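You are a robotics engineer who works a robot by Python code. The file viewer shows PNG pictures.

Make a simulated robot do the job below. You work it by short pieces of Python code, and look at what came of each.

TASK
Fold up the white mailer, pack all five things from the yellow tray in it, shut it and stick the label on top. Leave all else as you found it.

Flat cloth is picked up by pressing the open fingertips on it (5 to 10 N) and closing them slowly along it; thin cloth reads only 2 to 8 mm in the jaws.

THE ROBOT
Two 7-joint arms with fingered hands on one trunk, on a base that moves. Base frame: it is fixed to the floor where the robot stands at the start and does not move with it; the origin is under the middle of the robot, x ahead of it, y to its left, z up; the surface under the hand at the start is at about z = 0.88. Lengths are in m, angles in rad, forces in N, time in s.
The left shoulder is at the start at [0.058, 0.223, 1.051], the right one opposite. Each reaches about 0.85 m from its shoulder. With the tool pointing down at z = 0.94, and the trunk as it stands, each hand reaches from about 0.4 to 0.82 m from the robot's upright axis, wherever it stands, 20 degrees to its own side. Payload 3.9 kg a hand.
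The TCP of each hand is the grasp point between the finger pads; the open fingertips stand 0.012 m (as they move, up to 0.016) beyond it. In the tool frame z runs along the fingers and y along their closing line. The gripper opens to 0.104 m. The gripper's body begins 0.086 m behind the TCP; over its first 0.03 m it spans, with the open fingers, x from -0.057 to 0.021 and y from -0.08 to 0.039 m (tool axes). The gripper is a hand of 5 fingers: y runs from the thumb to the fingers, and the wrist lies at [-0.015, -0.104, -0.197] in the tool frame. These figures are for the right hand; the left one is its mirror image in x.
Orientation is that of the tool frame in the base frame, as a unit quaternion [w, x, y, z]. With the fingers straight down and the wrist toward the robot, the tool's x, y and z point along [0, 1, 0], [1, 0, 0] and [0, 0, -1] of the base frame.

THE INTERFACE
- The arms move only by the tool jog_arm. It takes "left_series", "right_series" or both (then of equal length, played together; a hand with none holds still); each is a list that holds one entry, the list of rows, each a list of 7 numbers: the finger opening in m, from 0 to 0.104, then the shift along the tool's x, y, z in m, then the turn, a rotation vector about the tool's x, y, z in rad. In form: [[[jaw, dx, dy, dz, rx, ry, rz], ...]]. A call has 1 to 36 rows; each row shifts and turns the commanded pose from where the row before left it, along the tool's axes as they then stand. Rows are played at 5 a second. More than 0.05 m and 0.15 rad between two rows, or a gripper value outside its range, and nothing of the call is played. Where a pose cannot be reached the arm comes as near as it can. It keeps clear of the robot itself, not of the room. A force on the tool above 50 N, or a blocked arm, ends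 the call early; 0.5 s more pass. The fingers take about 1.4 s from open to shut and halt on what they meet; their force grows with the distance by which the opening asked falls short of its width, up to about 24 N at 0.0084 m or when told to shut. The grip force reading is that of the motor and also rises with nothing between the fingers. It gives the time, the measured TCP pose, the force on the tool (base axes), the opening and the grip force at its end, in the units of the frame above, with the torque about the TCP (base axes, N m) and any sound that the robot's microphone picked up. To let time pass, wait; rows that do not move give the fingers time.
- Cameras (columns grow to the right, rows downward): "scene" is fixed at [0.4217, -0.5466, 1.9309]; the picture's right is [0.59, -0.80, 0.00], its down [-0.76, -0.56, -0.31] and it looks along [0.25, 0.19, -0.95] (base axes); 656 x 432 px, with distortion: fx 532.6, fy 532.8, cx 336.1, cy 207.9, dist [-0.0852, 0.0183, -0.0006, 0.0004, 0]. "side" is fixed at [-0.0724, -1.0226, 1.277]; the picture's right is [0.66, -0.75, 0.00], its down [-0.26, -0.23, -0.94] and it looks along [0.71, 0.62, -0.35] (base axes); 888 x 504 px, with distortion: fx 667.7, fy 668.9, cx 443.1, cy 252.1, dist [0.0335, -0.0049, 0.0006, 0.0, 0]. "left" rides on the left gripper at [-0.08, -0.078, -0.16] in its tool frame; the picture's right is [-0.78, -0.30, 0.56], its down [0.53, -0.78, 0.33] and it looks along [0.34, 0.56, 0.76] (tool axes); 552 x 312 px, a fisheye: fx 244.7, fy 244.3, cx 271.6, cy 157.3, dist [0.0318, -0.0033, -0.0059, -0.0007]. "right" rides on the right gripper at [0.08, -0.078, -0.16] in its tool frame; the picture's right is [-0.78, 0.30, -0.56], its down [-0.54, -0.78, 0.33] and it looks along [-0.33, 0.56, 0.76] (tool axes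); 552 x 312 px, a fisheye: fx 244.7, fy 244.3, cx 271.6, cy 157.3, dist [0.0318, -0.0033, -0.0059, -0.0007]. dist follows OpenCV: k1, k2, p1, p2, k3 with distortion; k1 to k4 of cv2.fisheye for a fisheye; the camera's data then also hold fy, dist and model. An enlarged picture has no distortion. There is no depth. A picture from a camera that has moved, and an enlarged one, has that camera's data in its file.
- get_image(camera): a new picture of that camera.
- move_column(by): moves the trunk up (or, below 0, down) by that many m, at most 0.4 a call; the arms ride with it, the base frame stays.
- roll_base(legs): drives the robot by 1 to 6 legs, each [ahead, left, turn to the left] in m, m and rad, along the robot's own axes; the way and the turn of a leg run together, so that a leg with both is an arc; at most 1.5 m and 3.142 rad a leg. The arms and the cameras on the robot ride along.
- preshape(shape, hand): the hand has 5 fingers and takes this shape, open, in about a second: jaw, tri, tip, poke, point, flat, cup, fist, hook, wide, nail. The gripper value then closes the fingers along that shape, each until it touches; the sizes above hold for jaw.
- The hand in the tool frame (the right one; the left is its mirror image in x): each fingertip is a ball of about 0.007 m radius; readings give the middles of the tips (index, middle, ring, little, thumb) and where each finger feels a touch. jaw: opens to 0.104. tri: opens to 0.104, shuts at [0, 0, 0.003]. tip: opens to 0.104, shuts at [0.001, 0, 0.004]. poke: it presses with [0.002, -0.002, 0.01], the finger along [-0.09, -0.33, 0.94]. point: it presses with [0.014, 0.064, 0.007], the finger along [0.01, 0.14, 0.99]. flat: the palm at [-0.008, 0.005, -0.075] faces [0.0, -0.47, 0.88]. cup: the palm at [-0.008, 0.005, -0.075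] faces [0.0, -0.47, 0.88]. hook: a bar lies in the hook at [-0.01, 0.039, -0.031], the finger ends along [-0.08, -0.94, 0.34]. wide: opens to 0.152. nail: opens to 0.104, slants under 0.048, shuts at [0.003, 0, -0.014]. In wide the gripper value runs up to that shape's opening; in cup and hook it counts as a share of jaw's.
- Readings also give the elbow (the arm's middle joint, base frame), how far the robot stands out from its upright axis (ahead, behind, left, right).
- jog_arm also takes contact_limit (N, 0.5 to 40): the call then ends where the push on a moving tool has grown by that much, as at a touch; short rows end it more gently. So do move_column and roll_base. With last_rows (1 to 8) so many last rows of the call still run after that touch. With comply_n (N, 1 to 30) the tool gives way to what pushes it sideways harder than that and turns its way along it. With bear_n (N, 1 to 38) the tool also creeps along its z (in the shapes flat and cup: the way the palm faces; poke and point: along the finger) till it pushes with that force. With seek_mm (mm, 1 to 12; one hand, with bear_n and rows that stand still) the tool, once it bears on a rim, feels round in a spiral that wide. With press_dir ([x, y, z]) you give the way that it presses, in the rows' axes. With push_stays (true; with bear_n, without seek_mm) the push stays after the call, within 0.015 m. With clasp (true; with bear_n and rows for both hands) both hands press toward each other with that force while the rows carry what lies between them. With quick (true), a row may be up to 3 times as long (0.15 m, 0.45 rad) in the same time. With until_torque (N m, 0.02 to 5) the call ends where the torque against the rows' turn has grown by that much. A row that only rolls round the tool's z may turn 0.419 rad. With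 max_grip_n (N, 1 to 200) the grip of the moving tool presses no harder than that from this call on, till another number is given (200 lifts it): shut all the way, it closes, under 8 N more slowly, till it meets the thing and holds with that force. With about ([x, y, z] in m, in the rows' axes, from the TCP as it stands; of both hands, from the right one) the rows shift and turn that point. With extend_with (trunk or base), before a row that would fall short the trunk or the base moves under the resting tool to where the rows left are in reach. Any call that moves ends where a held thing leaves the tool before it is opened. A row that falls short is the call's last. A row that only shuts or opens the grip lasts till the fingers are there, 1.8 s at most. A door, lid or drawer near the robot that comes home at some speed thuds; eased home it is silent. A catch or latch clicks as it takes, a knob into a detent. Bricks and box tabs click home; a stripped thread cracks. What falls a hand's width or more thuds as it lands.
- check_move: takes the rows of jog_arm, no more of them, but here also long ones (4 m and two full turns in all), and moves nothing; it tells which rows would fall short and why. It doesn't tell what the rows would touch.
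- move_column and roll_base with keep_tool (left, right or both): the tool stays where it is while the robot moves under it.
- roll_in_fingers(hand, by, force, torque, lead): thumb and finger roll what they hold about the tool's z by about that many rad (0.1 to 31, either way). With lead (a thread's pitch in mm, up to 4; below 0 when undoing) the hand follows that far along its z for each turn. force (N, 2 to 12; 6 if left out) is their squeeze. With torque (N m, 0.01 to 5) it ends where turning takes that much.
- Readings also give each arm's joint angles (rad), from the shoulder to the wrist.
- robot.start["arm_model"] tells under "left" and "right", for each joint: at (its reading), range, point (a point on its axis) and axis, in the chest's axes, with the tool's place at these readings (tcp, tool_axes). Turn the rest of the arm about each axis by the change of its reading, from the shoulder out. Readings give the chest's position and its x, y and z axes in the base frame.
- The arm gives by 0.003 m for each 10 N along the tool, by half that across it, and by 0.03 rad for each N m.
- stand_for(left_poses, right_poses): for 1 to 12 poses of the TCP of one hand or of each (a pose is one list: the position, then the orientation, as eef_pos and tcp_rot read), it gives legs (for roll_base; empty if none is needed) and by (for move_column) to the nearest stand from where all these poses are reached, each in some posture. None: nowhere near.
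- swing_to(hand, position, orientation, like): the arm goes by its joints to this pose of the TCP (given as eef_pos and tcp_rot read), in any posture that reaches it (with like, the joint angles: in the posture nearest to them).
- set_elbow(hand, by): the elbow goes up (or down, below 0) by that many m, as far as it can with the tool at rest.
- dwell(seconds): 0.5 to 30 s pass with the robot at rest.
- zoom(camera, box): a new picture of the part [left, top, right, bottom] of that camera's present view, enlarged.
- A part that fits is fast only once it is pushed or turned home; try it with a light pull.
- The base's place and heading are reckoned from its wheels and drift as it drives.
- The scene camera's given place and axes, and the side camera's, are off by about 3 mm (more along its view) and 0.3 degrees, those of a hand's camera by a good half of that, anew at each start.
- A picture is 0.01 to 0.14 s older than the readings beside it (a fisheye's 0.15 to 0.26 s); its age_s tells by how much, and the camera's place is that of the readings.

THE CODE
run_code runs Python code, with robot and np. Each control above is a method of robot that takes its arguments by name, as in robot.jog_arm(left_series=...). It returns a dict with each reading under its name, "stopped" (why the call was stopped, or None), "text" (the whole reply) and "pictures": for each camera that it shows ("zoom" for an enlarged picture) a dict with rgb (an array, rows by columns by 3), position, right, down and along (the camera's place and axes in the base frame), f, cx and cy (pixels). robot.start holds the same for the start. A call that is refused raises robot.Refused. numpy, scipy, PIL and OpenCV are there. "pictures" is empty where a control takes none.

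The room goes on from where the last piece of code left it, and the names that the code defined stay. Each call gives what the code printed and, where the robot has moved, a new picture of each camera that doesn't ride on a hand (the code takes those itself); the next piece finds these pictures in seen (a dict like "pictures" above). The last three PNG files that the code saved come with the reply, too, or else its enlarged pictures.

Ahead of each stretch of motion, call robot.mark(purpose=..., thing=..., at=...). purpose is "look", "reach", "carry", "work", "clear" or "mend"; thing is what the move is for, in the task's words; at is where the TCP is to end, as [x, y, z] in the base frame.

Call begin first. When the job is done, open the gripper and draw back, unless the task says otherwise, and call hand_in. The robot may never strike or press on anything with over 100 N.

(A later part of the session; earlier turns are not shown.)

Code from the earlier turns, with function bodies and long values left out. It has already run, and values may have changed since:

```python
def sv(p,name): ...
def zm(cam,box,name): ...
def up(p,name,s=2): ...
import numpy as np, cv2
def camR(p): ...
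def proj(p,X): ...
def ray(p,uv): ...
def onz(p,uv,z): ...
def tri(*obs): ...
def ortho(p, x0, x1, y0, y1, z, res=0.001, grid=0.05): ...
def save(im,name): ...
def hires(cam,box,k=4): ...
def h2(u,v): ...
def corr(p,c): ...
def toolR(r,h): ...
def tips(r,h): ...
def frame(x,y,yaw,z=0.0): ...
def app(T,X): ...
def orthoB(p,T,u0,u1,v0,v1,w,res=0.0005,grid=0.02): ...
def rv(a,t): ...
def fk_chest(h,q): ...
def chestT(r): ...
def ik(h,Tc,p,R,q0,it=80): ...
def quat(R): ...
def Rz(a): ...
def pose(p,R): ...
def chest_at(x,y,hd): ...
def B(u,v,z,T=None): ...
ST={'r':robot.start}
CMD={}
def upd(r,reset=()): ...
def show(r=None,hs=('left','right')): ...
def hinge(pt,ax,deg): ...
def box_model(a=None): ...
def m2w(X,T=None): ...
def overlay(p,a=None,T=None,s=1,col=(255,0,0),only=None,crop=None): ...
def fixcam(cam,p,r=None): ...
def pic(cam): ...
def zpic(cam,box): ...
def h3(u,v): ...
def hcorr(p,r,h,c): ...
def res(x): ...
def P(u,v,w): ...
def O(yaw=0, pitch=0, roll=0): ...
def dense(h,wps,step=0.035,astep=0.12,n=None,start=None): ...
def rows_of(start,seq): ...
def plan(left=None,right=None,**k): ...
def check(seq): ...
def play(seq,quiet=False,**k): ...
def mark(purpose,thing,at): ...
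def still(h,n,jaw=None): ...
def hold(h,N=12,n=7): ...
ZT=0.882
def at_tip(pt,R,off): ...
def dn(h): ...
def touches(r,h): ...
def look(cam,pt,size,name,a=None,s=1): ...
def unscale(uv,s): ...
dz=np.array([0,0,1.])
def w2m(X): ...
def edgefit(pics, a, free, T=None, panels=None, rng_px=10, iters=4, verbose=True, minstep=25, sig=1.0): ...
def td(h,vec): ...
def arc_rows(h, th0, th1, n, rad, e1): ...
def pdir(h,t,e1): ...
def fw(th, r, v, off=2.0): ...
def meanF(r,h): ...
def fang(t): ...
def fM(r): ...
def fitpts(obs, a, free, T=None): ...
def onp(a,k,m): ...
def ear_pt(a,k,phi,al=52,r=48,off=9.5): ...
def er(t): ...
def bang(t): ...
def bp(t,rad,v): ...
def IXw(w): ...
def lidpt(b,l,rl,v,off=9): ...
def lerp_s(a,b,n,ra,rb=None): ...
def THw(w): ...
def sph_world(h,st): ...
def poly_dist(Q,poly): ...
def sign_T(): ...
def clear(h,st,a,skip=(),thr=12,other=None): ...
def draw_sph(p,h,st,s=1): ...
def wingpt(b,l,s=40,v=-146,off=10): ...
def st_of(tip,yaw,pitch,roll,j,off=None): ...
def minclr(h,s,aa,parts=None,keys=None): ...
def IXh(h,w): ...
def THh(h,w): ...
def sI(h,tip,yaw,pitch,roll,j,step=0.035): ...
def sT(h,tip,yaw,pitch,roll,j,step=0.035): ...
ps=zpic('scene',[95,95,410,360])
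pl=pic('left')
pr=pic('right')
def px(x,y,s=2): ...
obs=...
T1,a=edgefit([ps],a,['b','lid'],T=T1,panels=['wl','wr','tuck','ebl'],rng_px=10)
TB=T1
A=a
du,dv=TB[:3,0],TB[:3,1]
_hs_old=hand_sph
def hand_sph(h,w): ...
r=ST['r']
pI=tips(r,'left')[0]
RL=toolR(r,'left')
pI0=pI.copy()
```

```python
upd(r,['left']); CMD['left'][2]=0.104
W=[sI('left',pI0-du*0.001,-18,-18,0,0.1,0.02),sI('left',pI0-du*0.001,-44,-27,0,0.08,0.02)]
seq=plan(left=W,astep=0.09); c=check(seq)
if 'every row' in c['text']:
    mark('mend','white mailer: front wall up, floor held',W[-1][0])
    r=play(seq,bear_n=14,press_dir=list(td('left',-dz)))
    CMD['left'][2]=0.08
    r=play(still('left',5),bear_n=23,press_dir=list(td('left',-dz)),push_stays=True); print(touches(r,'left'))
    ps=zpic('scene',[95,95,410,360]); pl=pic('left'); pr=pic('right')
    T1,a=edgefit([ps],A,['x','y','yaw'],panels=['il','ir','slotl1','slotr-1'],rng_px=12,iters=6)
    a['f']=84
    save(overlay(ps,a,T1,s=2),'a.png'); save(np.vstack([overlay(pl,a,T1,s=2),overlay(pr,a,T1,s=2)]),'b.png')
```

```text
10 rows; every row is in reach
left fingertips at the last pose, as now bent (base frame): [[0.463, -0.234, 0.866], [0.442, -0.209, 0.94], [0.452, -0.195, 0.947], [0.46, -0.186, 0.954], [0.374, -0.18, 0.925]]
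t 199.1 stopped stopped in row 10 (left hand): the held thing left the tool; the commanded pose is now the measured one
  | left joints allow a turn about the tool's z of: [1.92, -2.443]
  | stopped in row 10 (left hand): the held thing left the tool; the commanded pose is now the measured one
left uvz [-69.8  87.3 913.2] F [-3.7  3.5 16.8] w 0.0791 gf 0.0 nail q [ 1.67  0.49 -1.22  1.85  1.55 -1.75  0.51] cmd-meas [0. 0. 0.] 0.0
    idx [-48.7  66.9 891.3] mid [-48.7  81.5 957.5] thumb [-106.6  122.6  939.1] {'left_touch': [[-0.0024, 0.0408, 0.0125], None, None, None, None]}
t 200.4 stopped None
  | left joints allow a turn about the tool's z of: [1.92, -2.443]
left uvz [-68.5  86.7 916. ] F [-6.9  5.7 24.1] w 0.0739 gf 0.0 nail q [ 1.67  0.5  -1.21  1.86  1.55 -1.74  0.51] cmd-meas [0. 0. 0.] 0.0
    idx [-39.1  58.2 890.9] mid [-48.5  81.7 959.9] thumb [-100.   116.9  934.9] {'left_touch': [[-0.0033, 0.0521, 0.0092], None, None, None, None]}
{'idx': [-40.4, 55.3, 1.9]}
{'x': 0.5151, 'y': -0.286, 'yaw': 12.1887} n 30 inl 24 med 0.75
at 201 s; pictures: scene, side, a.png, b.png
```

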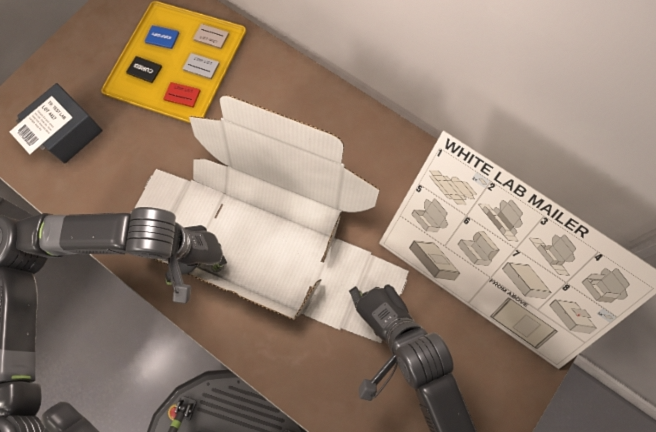

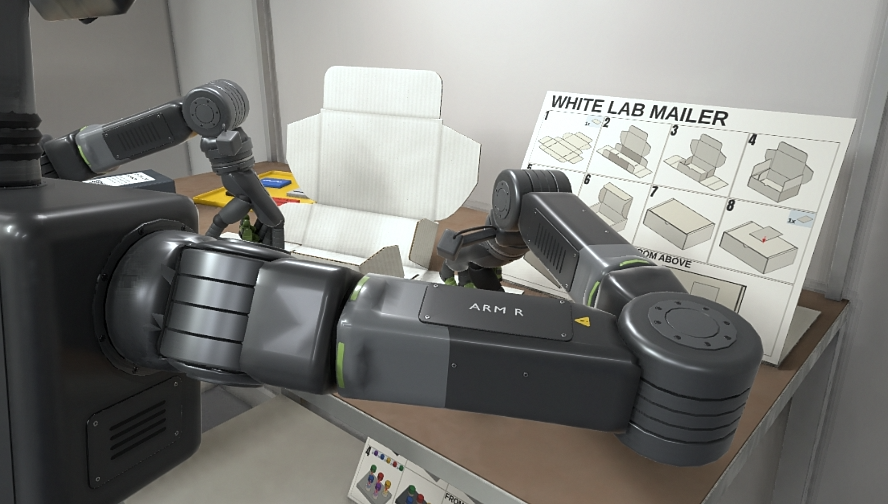

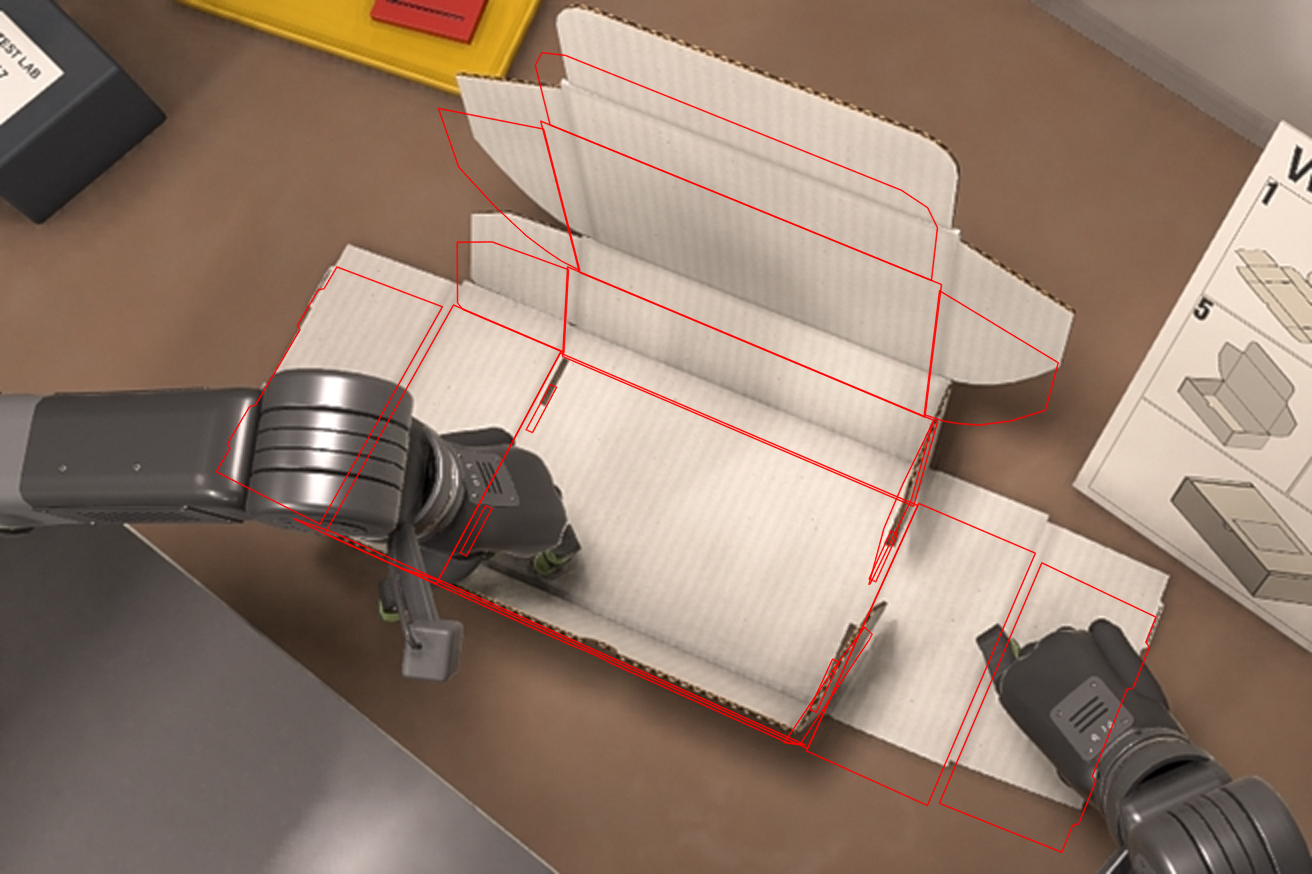

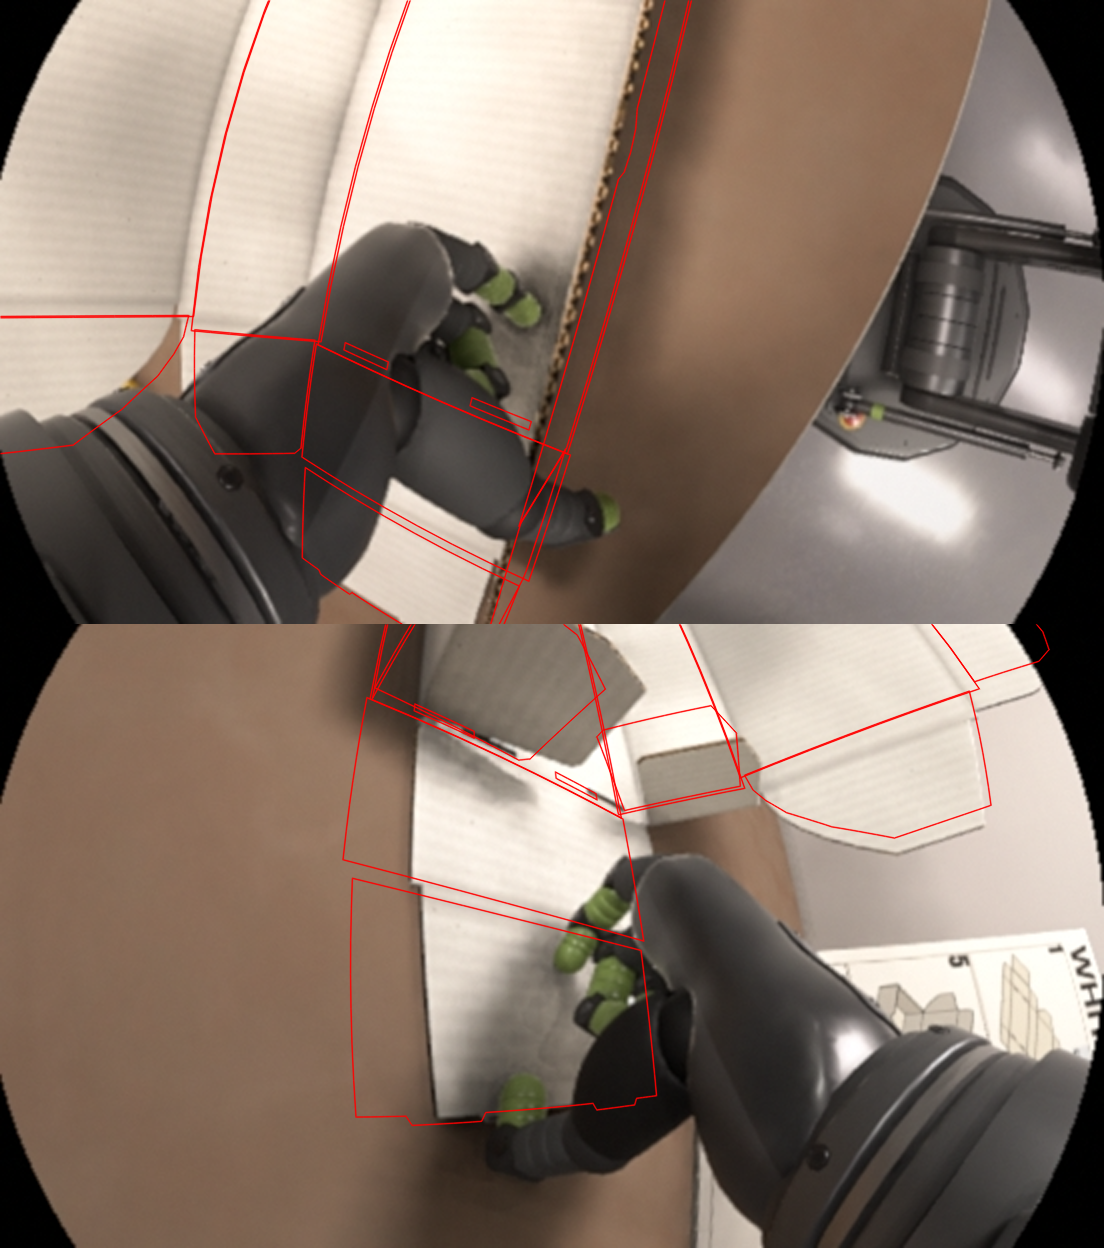

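```python
obs=[(ps,'il',(75.8,288),px(348,244)),(ps,'ir',(75.8,-288),px(1169,577)),(ps,'or',(83,-205),px(1047,515)),(ps,'or',(-83,-205),px(948,766)),(ps,'f',(-160,0),px(597,650))]
T1,a=fitpts(obs[:4],dict(A,f=72),['x','y','yaw'])
T1,a=edgefit([ps],a,['x','y','yaw'],T=T1,panels=['il','ir','slotl1','or'],rng_px=6)
T1,a=edgefit([ps],a,['b','lid'],T=T1,panels=['wl','wr','tuck','ebl'],rng_px=10)
T1,a=fitpts([(ps,'f',(-160,-123.7),px(795,728))],a,['f'],T=T1)
TB=T1; A=a; du,dv=TB[:3,0],TB[:3,1]
save(overlay(ps,A,s=2),'a.png'); save(np.vstack([overlay(pl,A,s=2),overlay(pr,A,s=2)]),'b.png')
show(); print(touches(ST['r'],'left'),touches(ST['r'],'right'))
Ts_,L1,L2=sign_T(); print(np.round(w2m(Ts_[:3,3])),np.round(w2m(app(Ts_,[0,L2,0]))),np.round(w2m(app(Ts_,[L1,0,0]))))
```

```text
{'x': 0.5364, 'y': -0.2815, 'yaw': 13.1769} res mm [0.2 0.5 1.  1. ]
{'x': 0.5365, 'y': -0.2812, 'yaw': 13.1969} n 102 inl 99 med 0.04
{'b': 60.434, 'lid': 19.2701} n 137 inl 136 med 0.28
{'f': 73.1481} res mm [1.9]
t 200.4 stopped None
  | left joints allow a turn about the tool's z of: [1.92, -2.443]
left uvz [-95.1  95.3 916. ] F [-7.   5.5 24.1] w 0.0739 gf 0.0 nail q [ 1.67  0.5  -1.21  1.86  1.55 -1.74  0.51] cmd-meas [0. 0. 0.] 0.0
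    idx [-65.2  67.4 890.9] mid [-75.   90.6 959.9] thumb [-127.1  125.   934.9] {'left_touch': [[-0.0033, 0.0521, 0.0092], None, None, None, None]}
right uvz [ -28.1 -257.   878.7] F [-0.1  0.9  0.1] w 0.0448 gf 0.1 nail q [ 1.22  1.38 -0.94  2.09  1.66 -1.02 -0.37] cmd-meas [-0.2 -0.1 -0.2] 0.0
    idx [ -17.  -229.1  894.3] mid [ -29.1 -263.6  926.9] thumb [ -46.2 -284.3  891.5] {}
{'idx': [-66.4, 64.4, 1.9]} {}
[ 106. -212.    2.] [ 252. -249.  262.] [   9. -624.   -1.]
at 201 s; pictures: a.png, b.png
```

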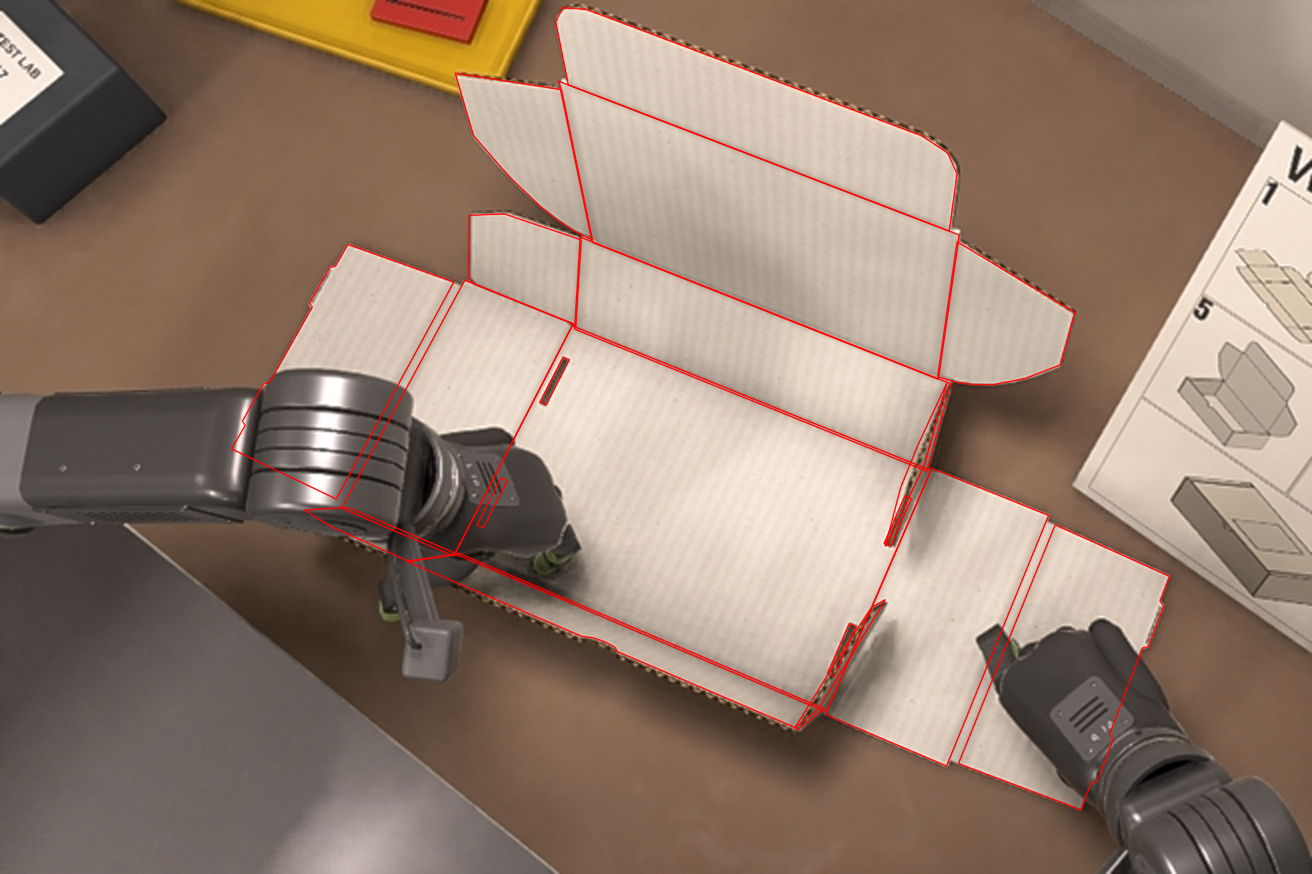

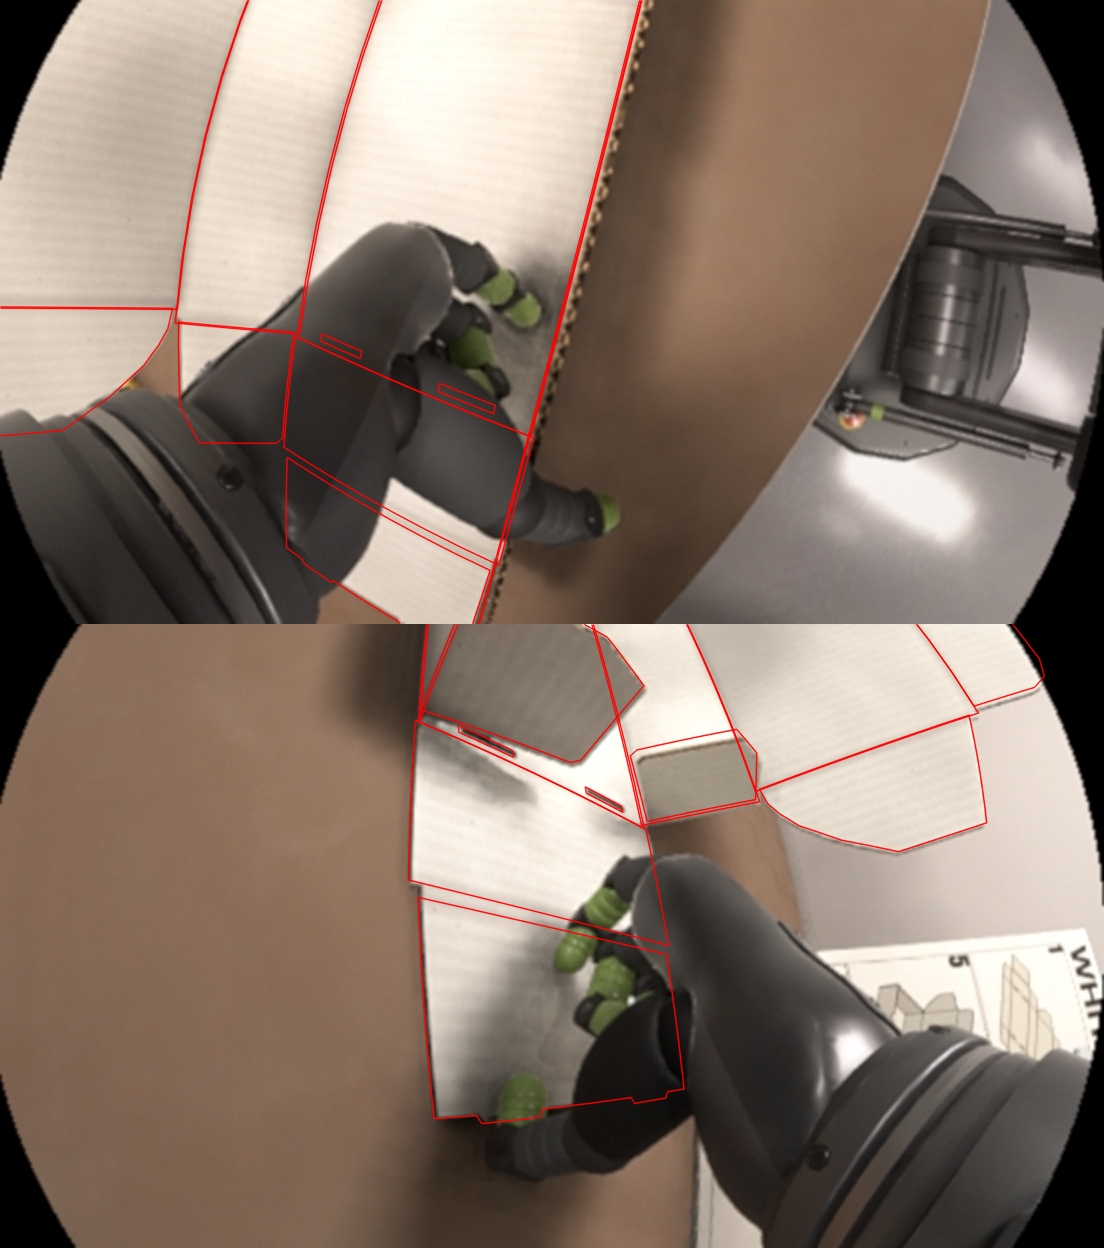

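```python
r=ST['r']; upd(r,['left','right']); CMD['left'][2]=0.08; CMD['right'][2]=0.046
l=CMD['left']; l[0]=l[0]-dz*0.009; rr_=CMD['right']
seq=plan(left=[[l[0]+dz*0.034,l[1],0.08,0.012]],right=[[rr_[0]+dz*0.015-dv*0.008-du*0.012,rr_[1],0.046,0.012]])
mark('mend','white mailer: take a firm hold of the front wall',seq['left'][-1][0])
r=play(seq)
r=robot.preshape(shape='jaw',hand='left'); upd(r,['left']); CMD['left'][2]=0.104; show(r,('left',))
print(np.round((tips(r,'left')-r['left_eef_pos'])@toolR(r,'left')*1000))
ps=zpic('scene',[95,95,410,360]); pl=pic('left')
T1,a=edgefit([ps],A,['x','y','yaw'],panels=['il','ir','slotl1','or'],rng_px=8)
save(overlay(ps,a,T1,s=2),'a.png'); save(overlay(pl,a,T1,s=2),'b.png')
```

```text
t 201.7 stopped None
  | left joints allow a turn about the tool's z of: [1.92, -2.269]
  | right joints allow a turn about the tool's z of: [2.793, -2.967]
left uvz [-94.1  93.4 940.5] F [-0.8 -0.1  0.6] w 0.0773 gf 0.1 nail q [ 1.78  0.49 -1.25  1.82  1.64 -1.75  0.52] cmd-meas [-1.   1.9  0.5] 1.5
    idx [-64.8  65.8 913.2] mid [-73.1  88.  983.9] thumb [-125.8  122.7  960.6] {}
right uvz [ -37.  -264.2  892.7] F [-0.1 -0.6  0.2] w 0.0448 gf 0.1 nail q [ 1.24  1.44 -0.91  2.12  1.71 -1.05 -0.38] cmd-meas [-3.  -0.9  1. ] 0.2
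    idx [ -25.9 -236.3  908.4] mid [ -38.  -270.8  940.9] thumb [ -55.1 -291.4  905.5] {}
t 202.6 stopped None
left uvz [-94.6  93.3 940.3] F [-0.3  0.1 -0.5] w 0.0961 gf 0.0 jaw q [ 1.77  0.49 -1.25  1.82  1.64 -1.75  0.52] cmd-meas [0. 0. 0.] 0.0
    idx [-62.   56.6 910.1] mid [-54.2  70.9 910.2] thumb [-133.3  128.7  966.4] {}
[[ -5.  57.   3.]
 [ 11.  54.   4.]
 [ 27.  55.   1.]
 [ 42.  47. -14.]
 [  0. -58.   3.]]
{'x': 0.5503, 'y': -0.2795, 'yaw': 15.9077} n 15 inl 11 med 0.94
at 203 s; pictures: scene, side, a.png, b.png
```

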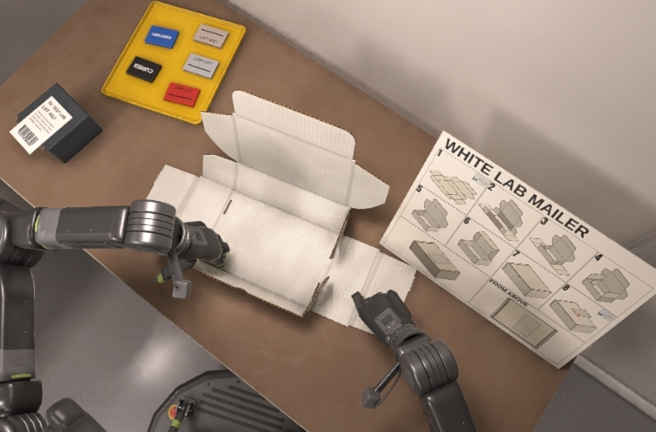

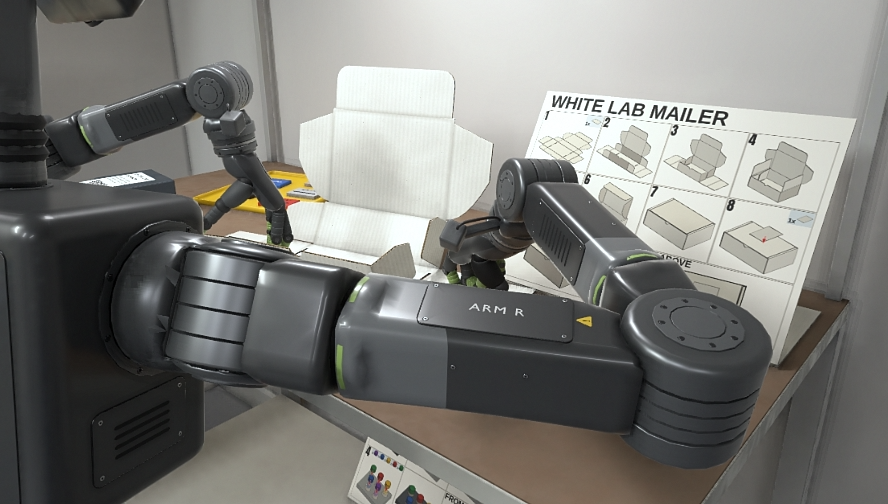

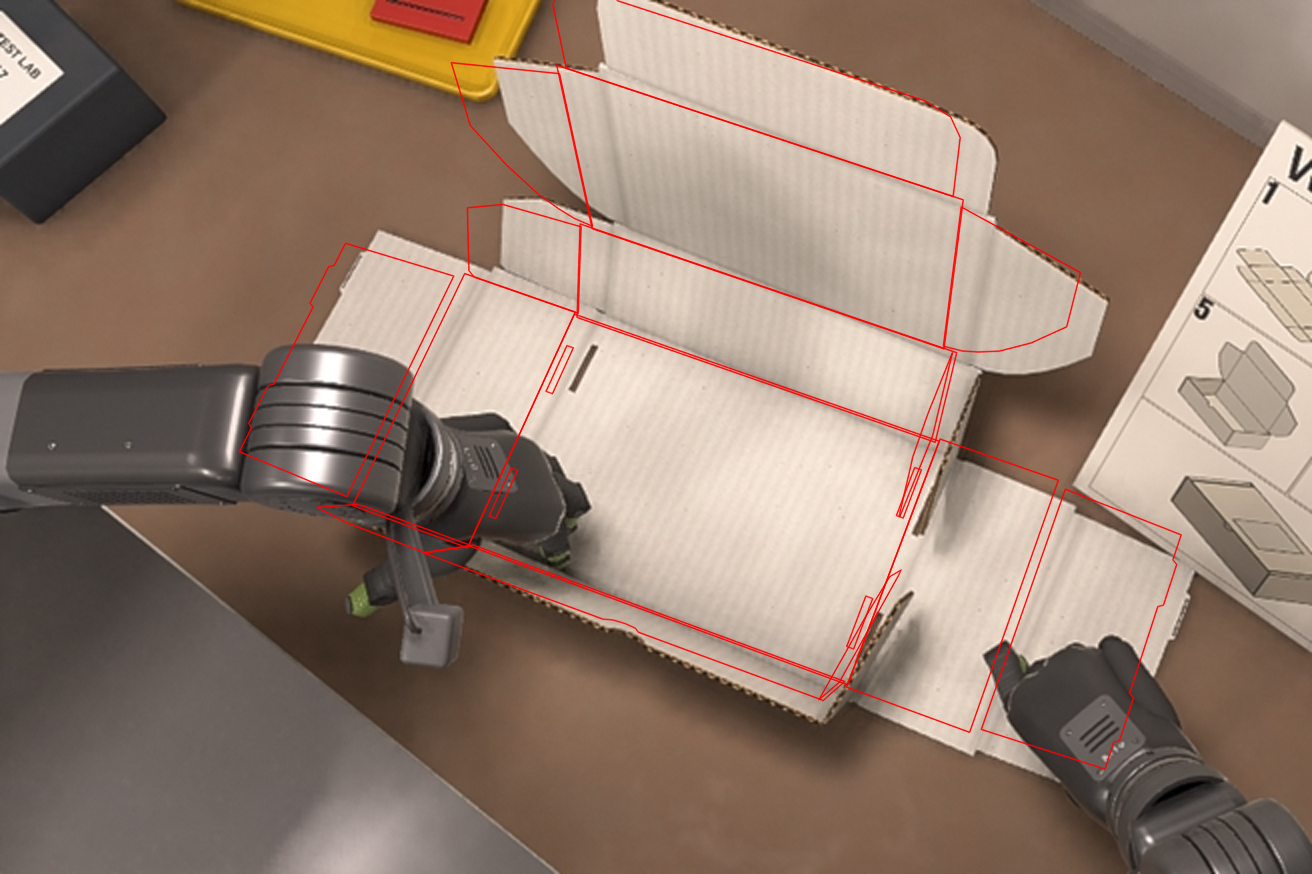

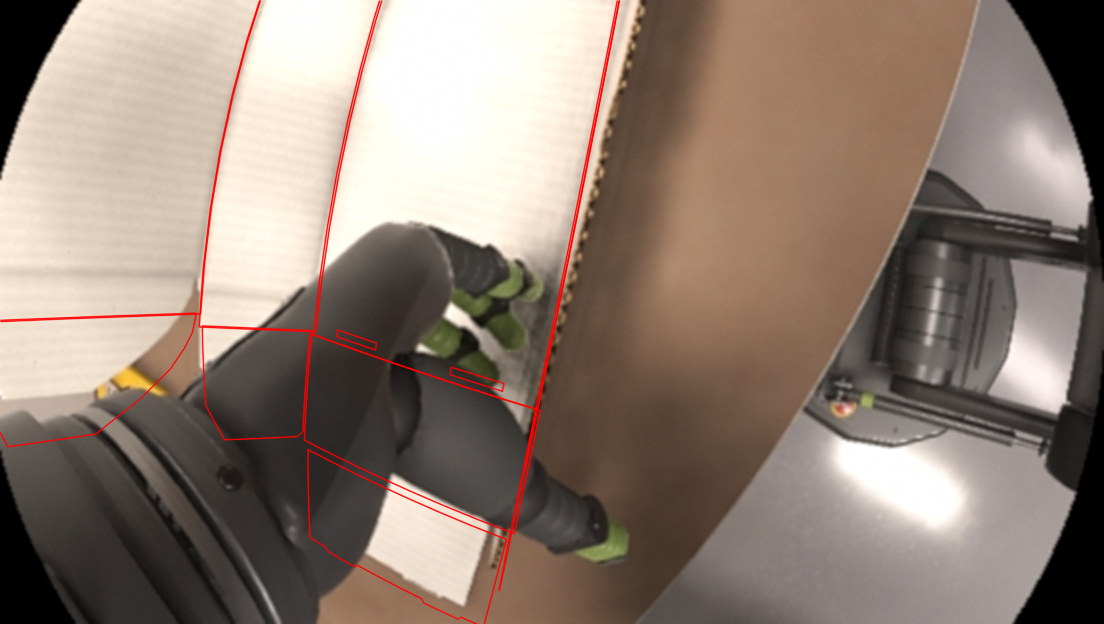

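```python
obs=[(ps,'il',(75.8,288),px(379,230)),(ps,'or',(83,-205),px(1076,505)),(ps,'or',(-83,-205),px(975,755)),(ps,'slotl1',(60,119.5),px(596,346))]
T1,a=fitpts(obs[:4],A,['x','y','yaw'])
T1,a=edgefit([ps],a,['x','y','yaw'],T=T1,panels=['il','ir','slotl1','or'],rng_px=5)
T1,a=edgefit([ps],a,['b','lid'],T=T1,panels=['wl','wr','tuck','ebl'],rng_px=10)
T1,a=fitpts([(ps,'f',(-160,-123.7),px(826,722))],a,['f'],T=T1)
TB=T1; A=a; du,dv=TB[:3,0],TB[:3,1]
save(overlay(ps,A,s=2),'a.png'); save(overlay(pl,A,s=2),'b.png')
look('right',P(76,-288,0),60,'c.png')
show()
def jaw_sph(h,w):
    S={}
    S['wrist']=[[-15,-104,-197,50],[-15,-72,-152,39],[-13,-52,-132,35]]
    S['palm']=sum([lerp_s((x,-38,-122),(x,18,-92),4,19) for x in (3,-17,-37)],[])
    S['cam']=[[84,-86,-171,24]]+lerp_s((25,-75,-158),(70,-82,-168),3,10)
    y=w*500+7.5; m=np.array([4,np.interp(w,[0,0.046,0.104],[-30,-42,-52]),-56]); t=np.array([0,-y,3]); ip=t+[1,-4,-22]
    S['thumb']=lerp_s(t,ip,4,7.7,9.5)+lerp_s(ip,m,4,9.5,11)
    S['blob']=[list(m)+[18],list(m*0.5+np.array([5,-42,-98])*0.5)+[19],[5,-42,-98,18]]
    S['fing']=[]
    for x,z,yy in ((6,3,0),(-11,4,0),(-27.5,0,1),(-42.5,-16,0)):
        t=np.array([x,y+yy,z]); dip=t+[0,3,-17]; pip=np.array([x,np.interp(w,[0,0.05,0.104],[27,44,57]),np.interp(w,[0,0.104],[-33,-39])+min(z,0)*0.5])
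        S['fing']+=lerp_s(t,dip,3,7.3,8)+lerp_s(dip,pip,4,8,9)+lerp_s(pip,(x*0.9+1,26,-82),5,9,10)
    S={k:np.array(v,float)/1000 for k,v in S.items()}
    if h=='left':
        for v in S.values(): v[:,0]*=-1
    return S
def sph_world(h,st):
    S=(hand_sph if ST['r'][h+'_shape'] in('nail','tip') else jaw_sph)(h,st[2]); return {k:np.c_[st[0]+v[:,:3]@st[1].T,v[:,3]] for k,v in S.items()}
print(minclr('left',CMD['left'],A,['thumb','blob']),minclr('left',CMD['left'],A,['fing']))
```

```text
{'x': 0.5534, 'y': -0.2914, 'yaw': 12.7365} res mm [0.4 0.7 0.5 0.3]
{'x': 0.5528, 'y': -0.2905, 'yaw': 12.6358} n 99 inl 95 med 0.46
{'b': 59.8117, 'lid': 19.4959} n 135 inl 135 med 0.26
{'f': 70.6406} res mm [0.9]
t 202.6 stopped None
left uvz [-109.4  105.1  940.3] F [-0.3  0.1 -0.5] w 0.0961 gf 0.0 jaw q [ 1.77  0.49 -1.25  1.82  1.64 -1.75  0.52] cmd-meas [0. 0. 0.] 0.0
    idx [-76.5  68.7 910.1] mid [-68.8  83.1 910.2] thumb [-148.4  140.1  966.4] {}
right uvz [ -48.2 -251.7  892.5] F [-0.3 -0.1  0.4] w 0.0448 gf 0.1 nail q [ 1.24  1.44 -0.91  2.12  1.71 -1.05 -0.38] cmd-meas [-3.2 -0.9  1.2] 0.2
    idx [ -37.3 -223.7  908.2] mid [ -49.  -258.4  940.7] thumb [ -66.  -279.2  905.3] {}
{'f': 37, 'efl': 36} {'base': 18, 'f': 6, 'efl': 41, 'ol': 37}
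at 203 s; pictures: a.png, b.png, c.png
```

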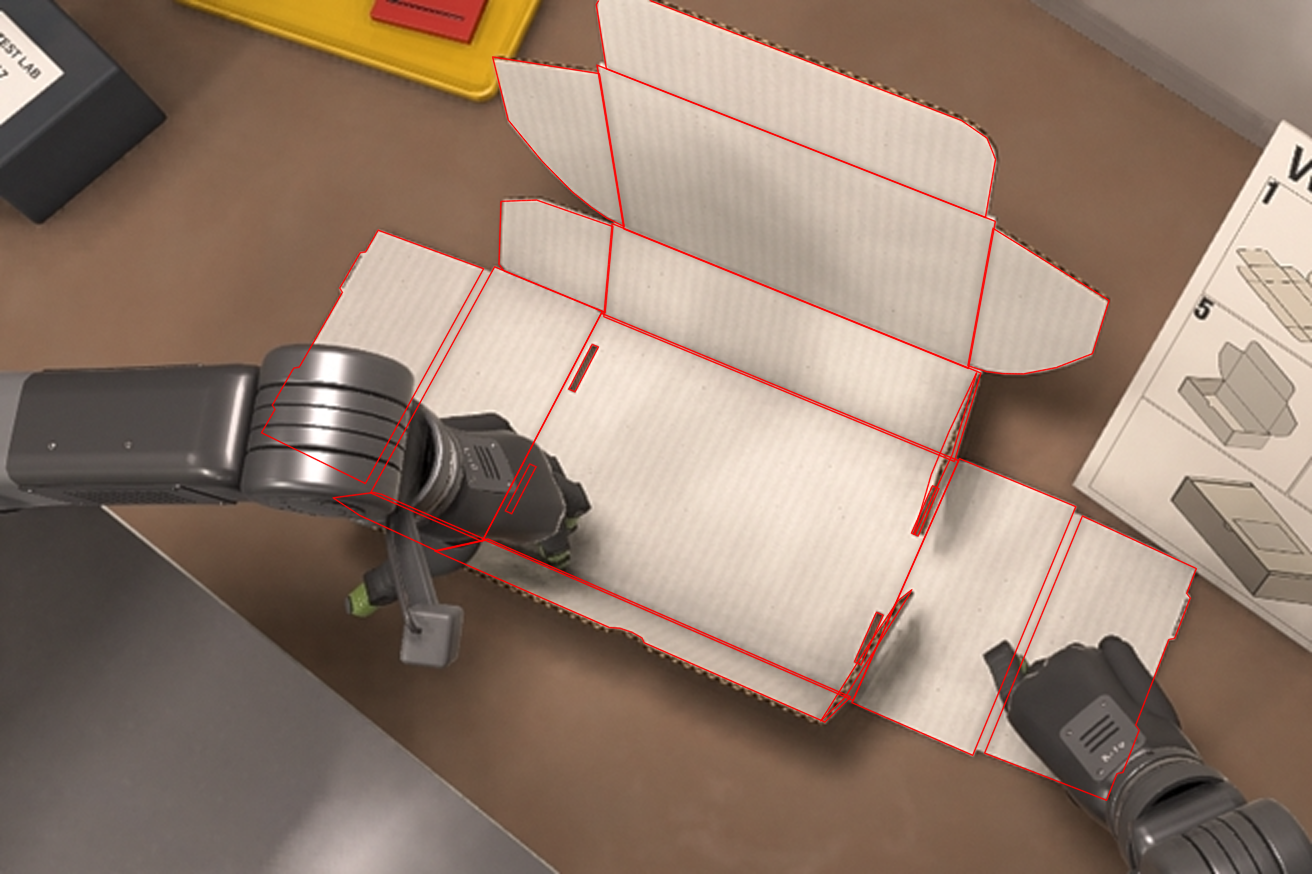

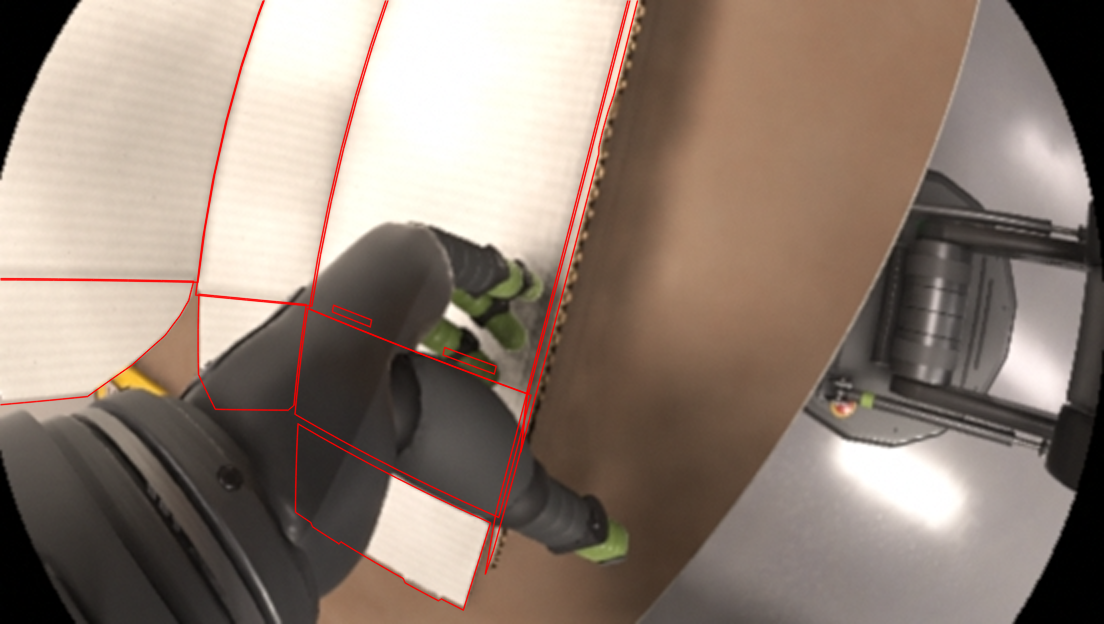

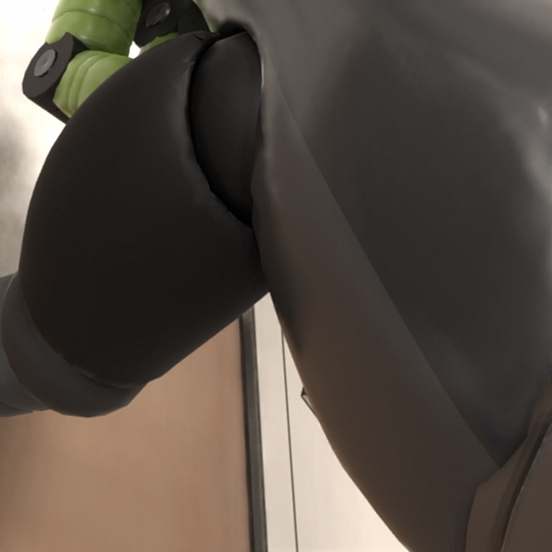

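```python
ZF=2.0  # the floor's top reads about 2 mm above ZT here
W=[[P(-100,80,45),O(-22,-12,-4),0.1,0.02],[P(-99,48,17.5),O(0,0,-9),0.08,0.02]]
seq=plan(left=W)
for s in seq['left']: print(np.round(w2m(s[0])),clear('left',s,A,thr=12))
c=check(seq)
if 'every row' in c['text']:
    mark('reach','white mailer: front wall',W[-1][0])
    r=play(seq)
    r=play(still('left',1,0.0)); r=play(still('left',2,0.0)); print(touches(r,'left'))
    print(np.round((tips(r,'left')-r['left_eef_pos'])@toolR(r,'left')*1000))
    ps=zpic('scene',[95,95,410,360]); pl=pic('left')
    T1,a=edgefit([ps],A,['x','y','yaw'],T=TB@frame(-0.015,0,0),panels=['il','ir','slotl1','or'],rng_px=12,iters=6); a['f']=90
    save(overlay(ps,a,T1,s=2),'a.png'); save(overlay(pl,a,T1,s=2),'b.png')
```

```text
[-106.  100.   56.] []
[-104.   94.   53.] []
[-102.   87.   50.] []
[-100.   80.   45.] []
[-99.  73.  40.] []
[-99.  65.  34.] []
[-99.  57.  26.] [('fing', 'base', 11)]
[-99.  48.  18.] [('fing', 'base', 5)]
8 rows; every row is in reach
left fingertips at the last pose, as now bent (base frame): [[0.503, -0.258, 0.898], [0.5, -0.241, 0.894], [0.495, -0.225, 0.894], [0.487, -0.209, 0.91], [0.388, -0.277, 0.897]]
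t 205.0 stopped None
  | left joints allow a turn about the tool's z of: [4.189, -1.571]
left uvz [-97.9  50.3 900. ] F [-0.5 -0.3 -0.1] w 0.0804 gf 0.0 jaw q [ 1.65  0.52 -1.32  2.26  0.97 -1.63  1.58] cmd-meas [-1.1 -2.3 -0.5] 0.6
    idx [-52.4  44.8 897.2] mid [-52.2  61.2 895.1] thumb [-143.    48.6  896.2] {}
t 208.6 stopped None
  | left joints allow a turn about the tool's z of: [4.189, -1.571]
left uvz [-98.2  50.  899.8] F [ 1.  -0.6 -0.1] w 0.001 gf 24.1 jaw q [ 1.65  0.52 -1.33  2.26  0.97 -1.63  1.58] cmd-meas [-0.8 -2.  -0.3] 0.6
    idx [-93.5  38.1 898.7] mid [-93.   60.7 895.9] thumb [-106.3   47.7  898.7] {'left_touch': [[-0.0115, -0.0004, 0.0038], [0.012, 0.0003, 0.0028], [0.0269, -0.002, 0.0011], None, [-0.003, -0.0044, 0.0]]}
t 209.9 stopped None
  | left joints allow a turn about the tool's z of: [4.189, -1.571]
left uvz [-98.2  50.4 900. ] F [ 0.2 -1.1  1.7] w 0.0018 gf 23.6 jaw q [ 1.65  0.52 -1.32  2.26  0.97 -1.62  1.57] cmd-meas [-0.8 -2.4 -0.5] 0.7
    idx [-94.3  47.4 897.5] mid [-93.1  60.3 895.3] thumb [-106.7   48.9  898.5] {'left_touch': [[-0.0019, 0.0002, 0.003], [0.0105, 0.0, 0.003], [0.0267, -0.0008, 0.0006], None, [0.0002, -0.0024, 0.0009]]}
{'idx': [-98.0, 48.1, 15.4], 'mid': [-98.1, 60.3, 13.3], 'ring': [-98.8, 76.7, 13.1], 'th': [-100.6, 50.5, 17.1]}
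[[ -3.   4.   3.]
 [ 10.   5.   3.]
 [ 27.   4.  -0.]
 [ 43.   4. -12.]
 [ -1.  -8.   2.]]
{'x': 0.5398, 'y': -0.2903, 'yaw': 15.6036} n 115 inl 113 med 0.11
at 210 s; pictures: scene, side, a.png, b.png
```

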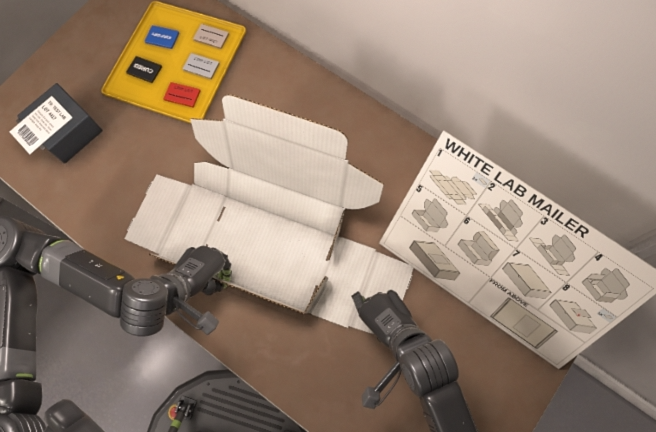

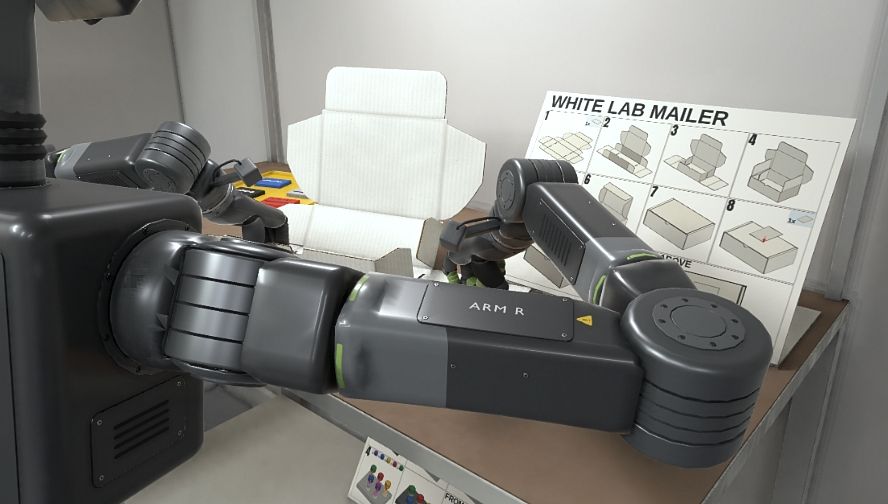

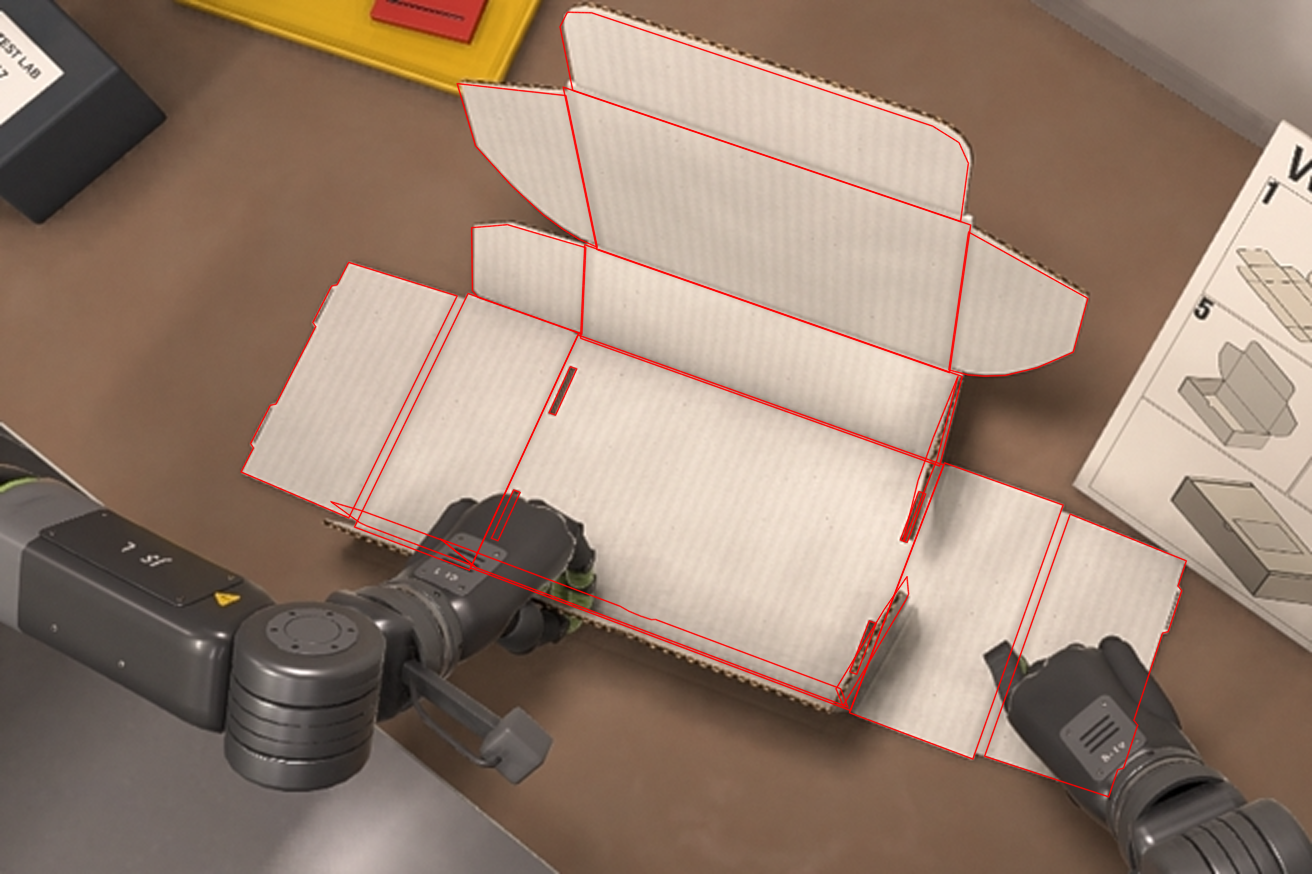

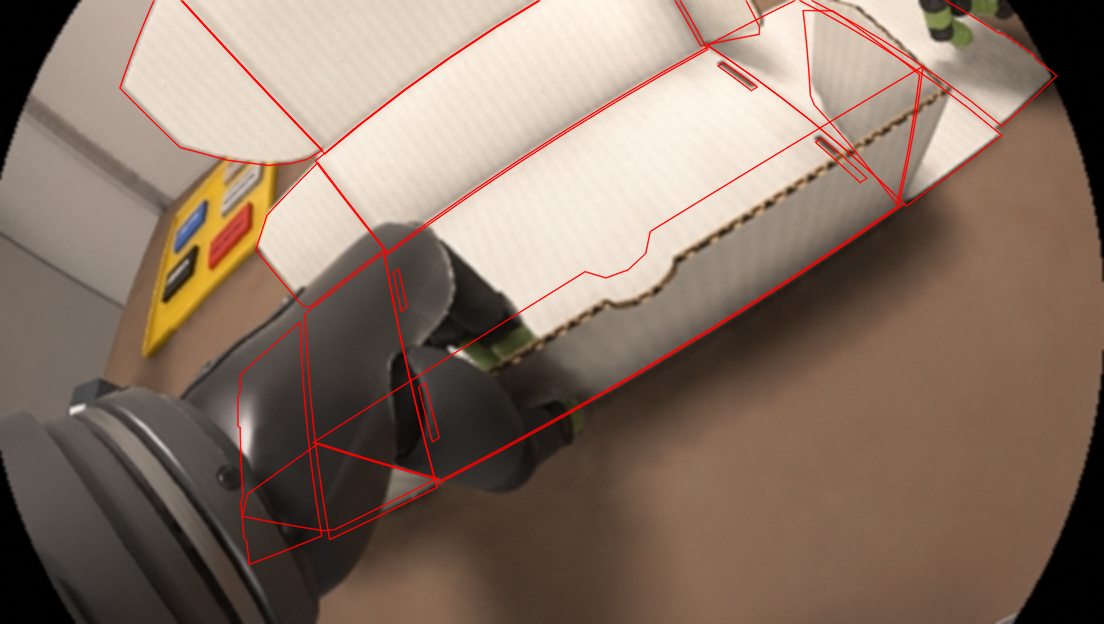

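```python
TB=T1; du,dv=TB[:3,0],TB[:3,1]
T1,A=fitpts([(pl,'f',(-160,-123.7),px(948,90))],dict(A,f=79),['f'])
r=ST['r']; l=CMD['left']; pc=l[0]+l[1]@np.array([0.005,0,0.002])
Rn=rv(dv,np.radians(8))@l[1]
W=[[pc-du*0.042+dv*0.004-dz*0.002-Rn@np.array([0.005,0,0.002]),Rn,0.0,0.009]]
print(np.round(TB[:3,:3].T@Rn,2))
seq=plan(left=W); c=check(seq)
if 'every row' in c['text']:
    mark('mend','white mailer: back from the sign',W[-1][0])
    r=play(seq)
    mark('work','white mailer: hold it down by the front wall',CMD['left'][0])
    r=play(still('left',5),bear_n=13,press_dir=list(td('left',-dz)),push_stays=True); print(touches(r,'left'))
    ps=zpic('scene',[95,95,410,360]); pl=pic('left')
    T1,a=edgefit([ps],A,['x','y','yaw'],T=TB@frame(-0.042,0.004,0),panels=['il','ir','slotl1','or'],rng_px=16,iters=7); a['f']=88
    save(overlay(ps,a,T1,s=2),'a.png'); save(overlay(pl,a,T1,s=2),'b.png')
```

```text
{'f': 80.8147} res mm [1.3]
[[ 0.03  0.99 -0.15]
 [ 0.99 -0.05 -0.16]
 [-0.16 -0.14 -0.98]]
5 rows; every row is in reach
left fingertips at the last pose, as now bent (base frame): [[0.409, -0.273, 0.894], [0.407, -0.26, 0.892], [0.403, -0.244, 0.892], [0.4, -0.227, 0.901], [0.397, -0.274, 0.896]]
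t 211.4 stopped None
  | left joints allow a turn about the tool's z of: [4.363, -2.269]
left uvz [-121.4   55.4  899.8] F [ 2.3 -0.2  6.8] w 0.0018 gf 24.2 jaw q [ 1.64  0.52 -1.27  2.3   1.14 -1.69  1.63] cmd-meas [-4.  -2.1 -2.3] 0.7
    idx [-117.    52.   896.9] mid [-117.8   65.2  895.2] thumb [-130.1   54.3  899.5] {'left_touch': [[-0.0021, 0.0009, 0.0039], [0.0107, 0.0003, 0.0037], [0.0274, -0.0042, 0.0001], None, [0.0007, -0.0028, 0.0013]]}
t 212.6 stopped None
  | left joints allow a turn about the tool's z of: [4.363, -2.269]
left uvz [-121.4   55.5  899.5] F [ 1.8  1.9 12.5] w 0.0024 gf 23.6 jaw q [ 1.64  0.52 -1.27  2.3   1.14 -1.69  1.63] cmd-meas [0. 0. 0.] 0.0
    idx [-117.    52.1  896.6] mid [-117.3   64.6  895.3] thumb [-129.6   55.3  898. ] {'left_touch': [[-0.0029, 0.0012, 0.0043], [0.0091, -0.0005, 0.0052], [0.0267, -0.0041, -0.0001], None, [-0.0003, -0.0029, 0.0013]]}
{'idx': [-120.9, 51.9, 13.6], 'mid': [-122.3, 63.7, 11.0], 'ring': [-124.7, 82.0, 13.8], 'th': [-124.5, 55.1, 16.6]}
{'x': 0.5019, 'y': -0.2849, 'yaw': 22.7896} n 113 inl 109 med 0.42
at 213 s; pictures: scene, side, a.png, b.png
```

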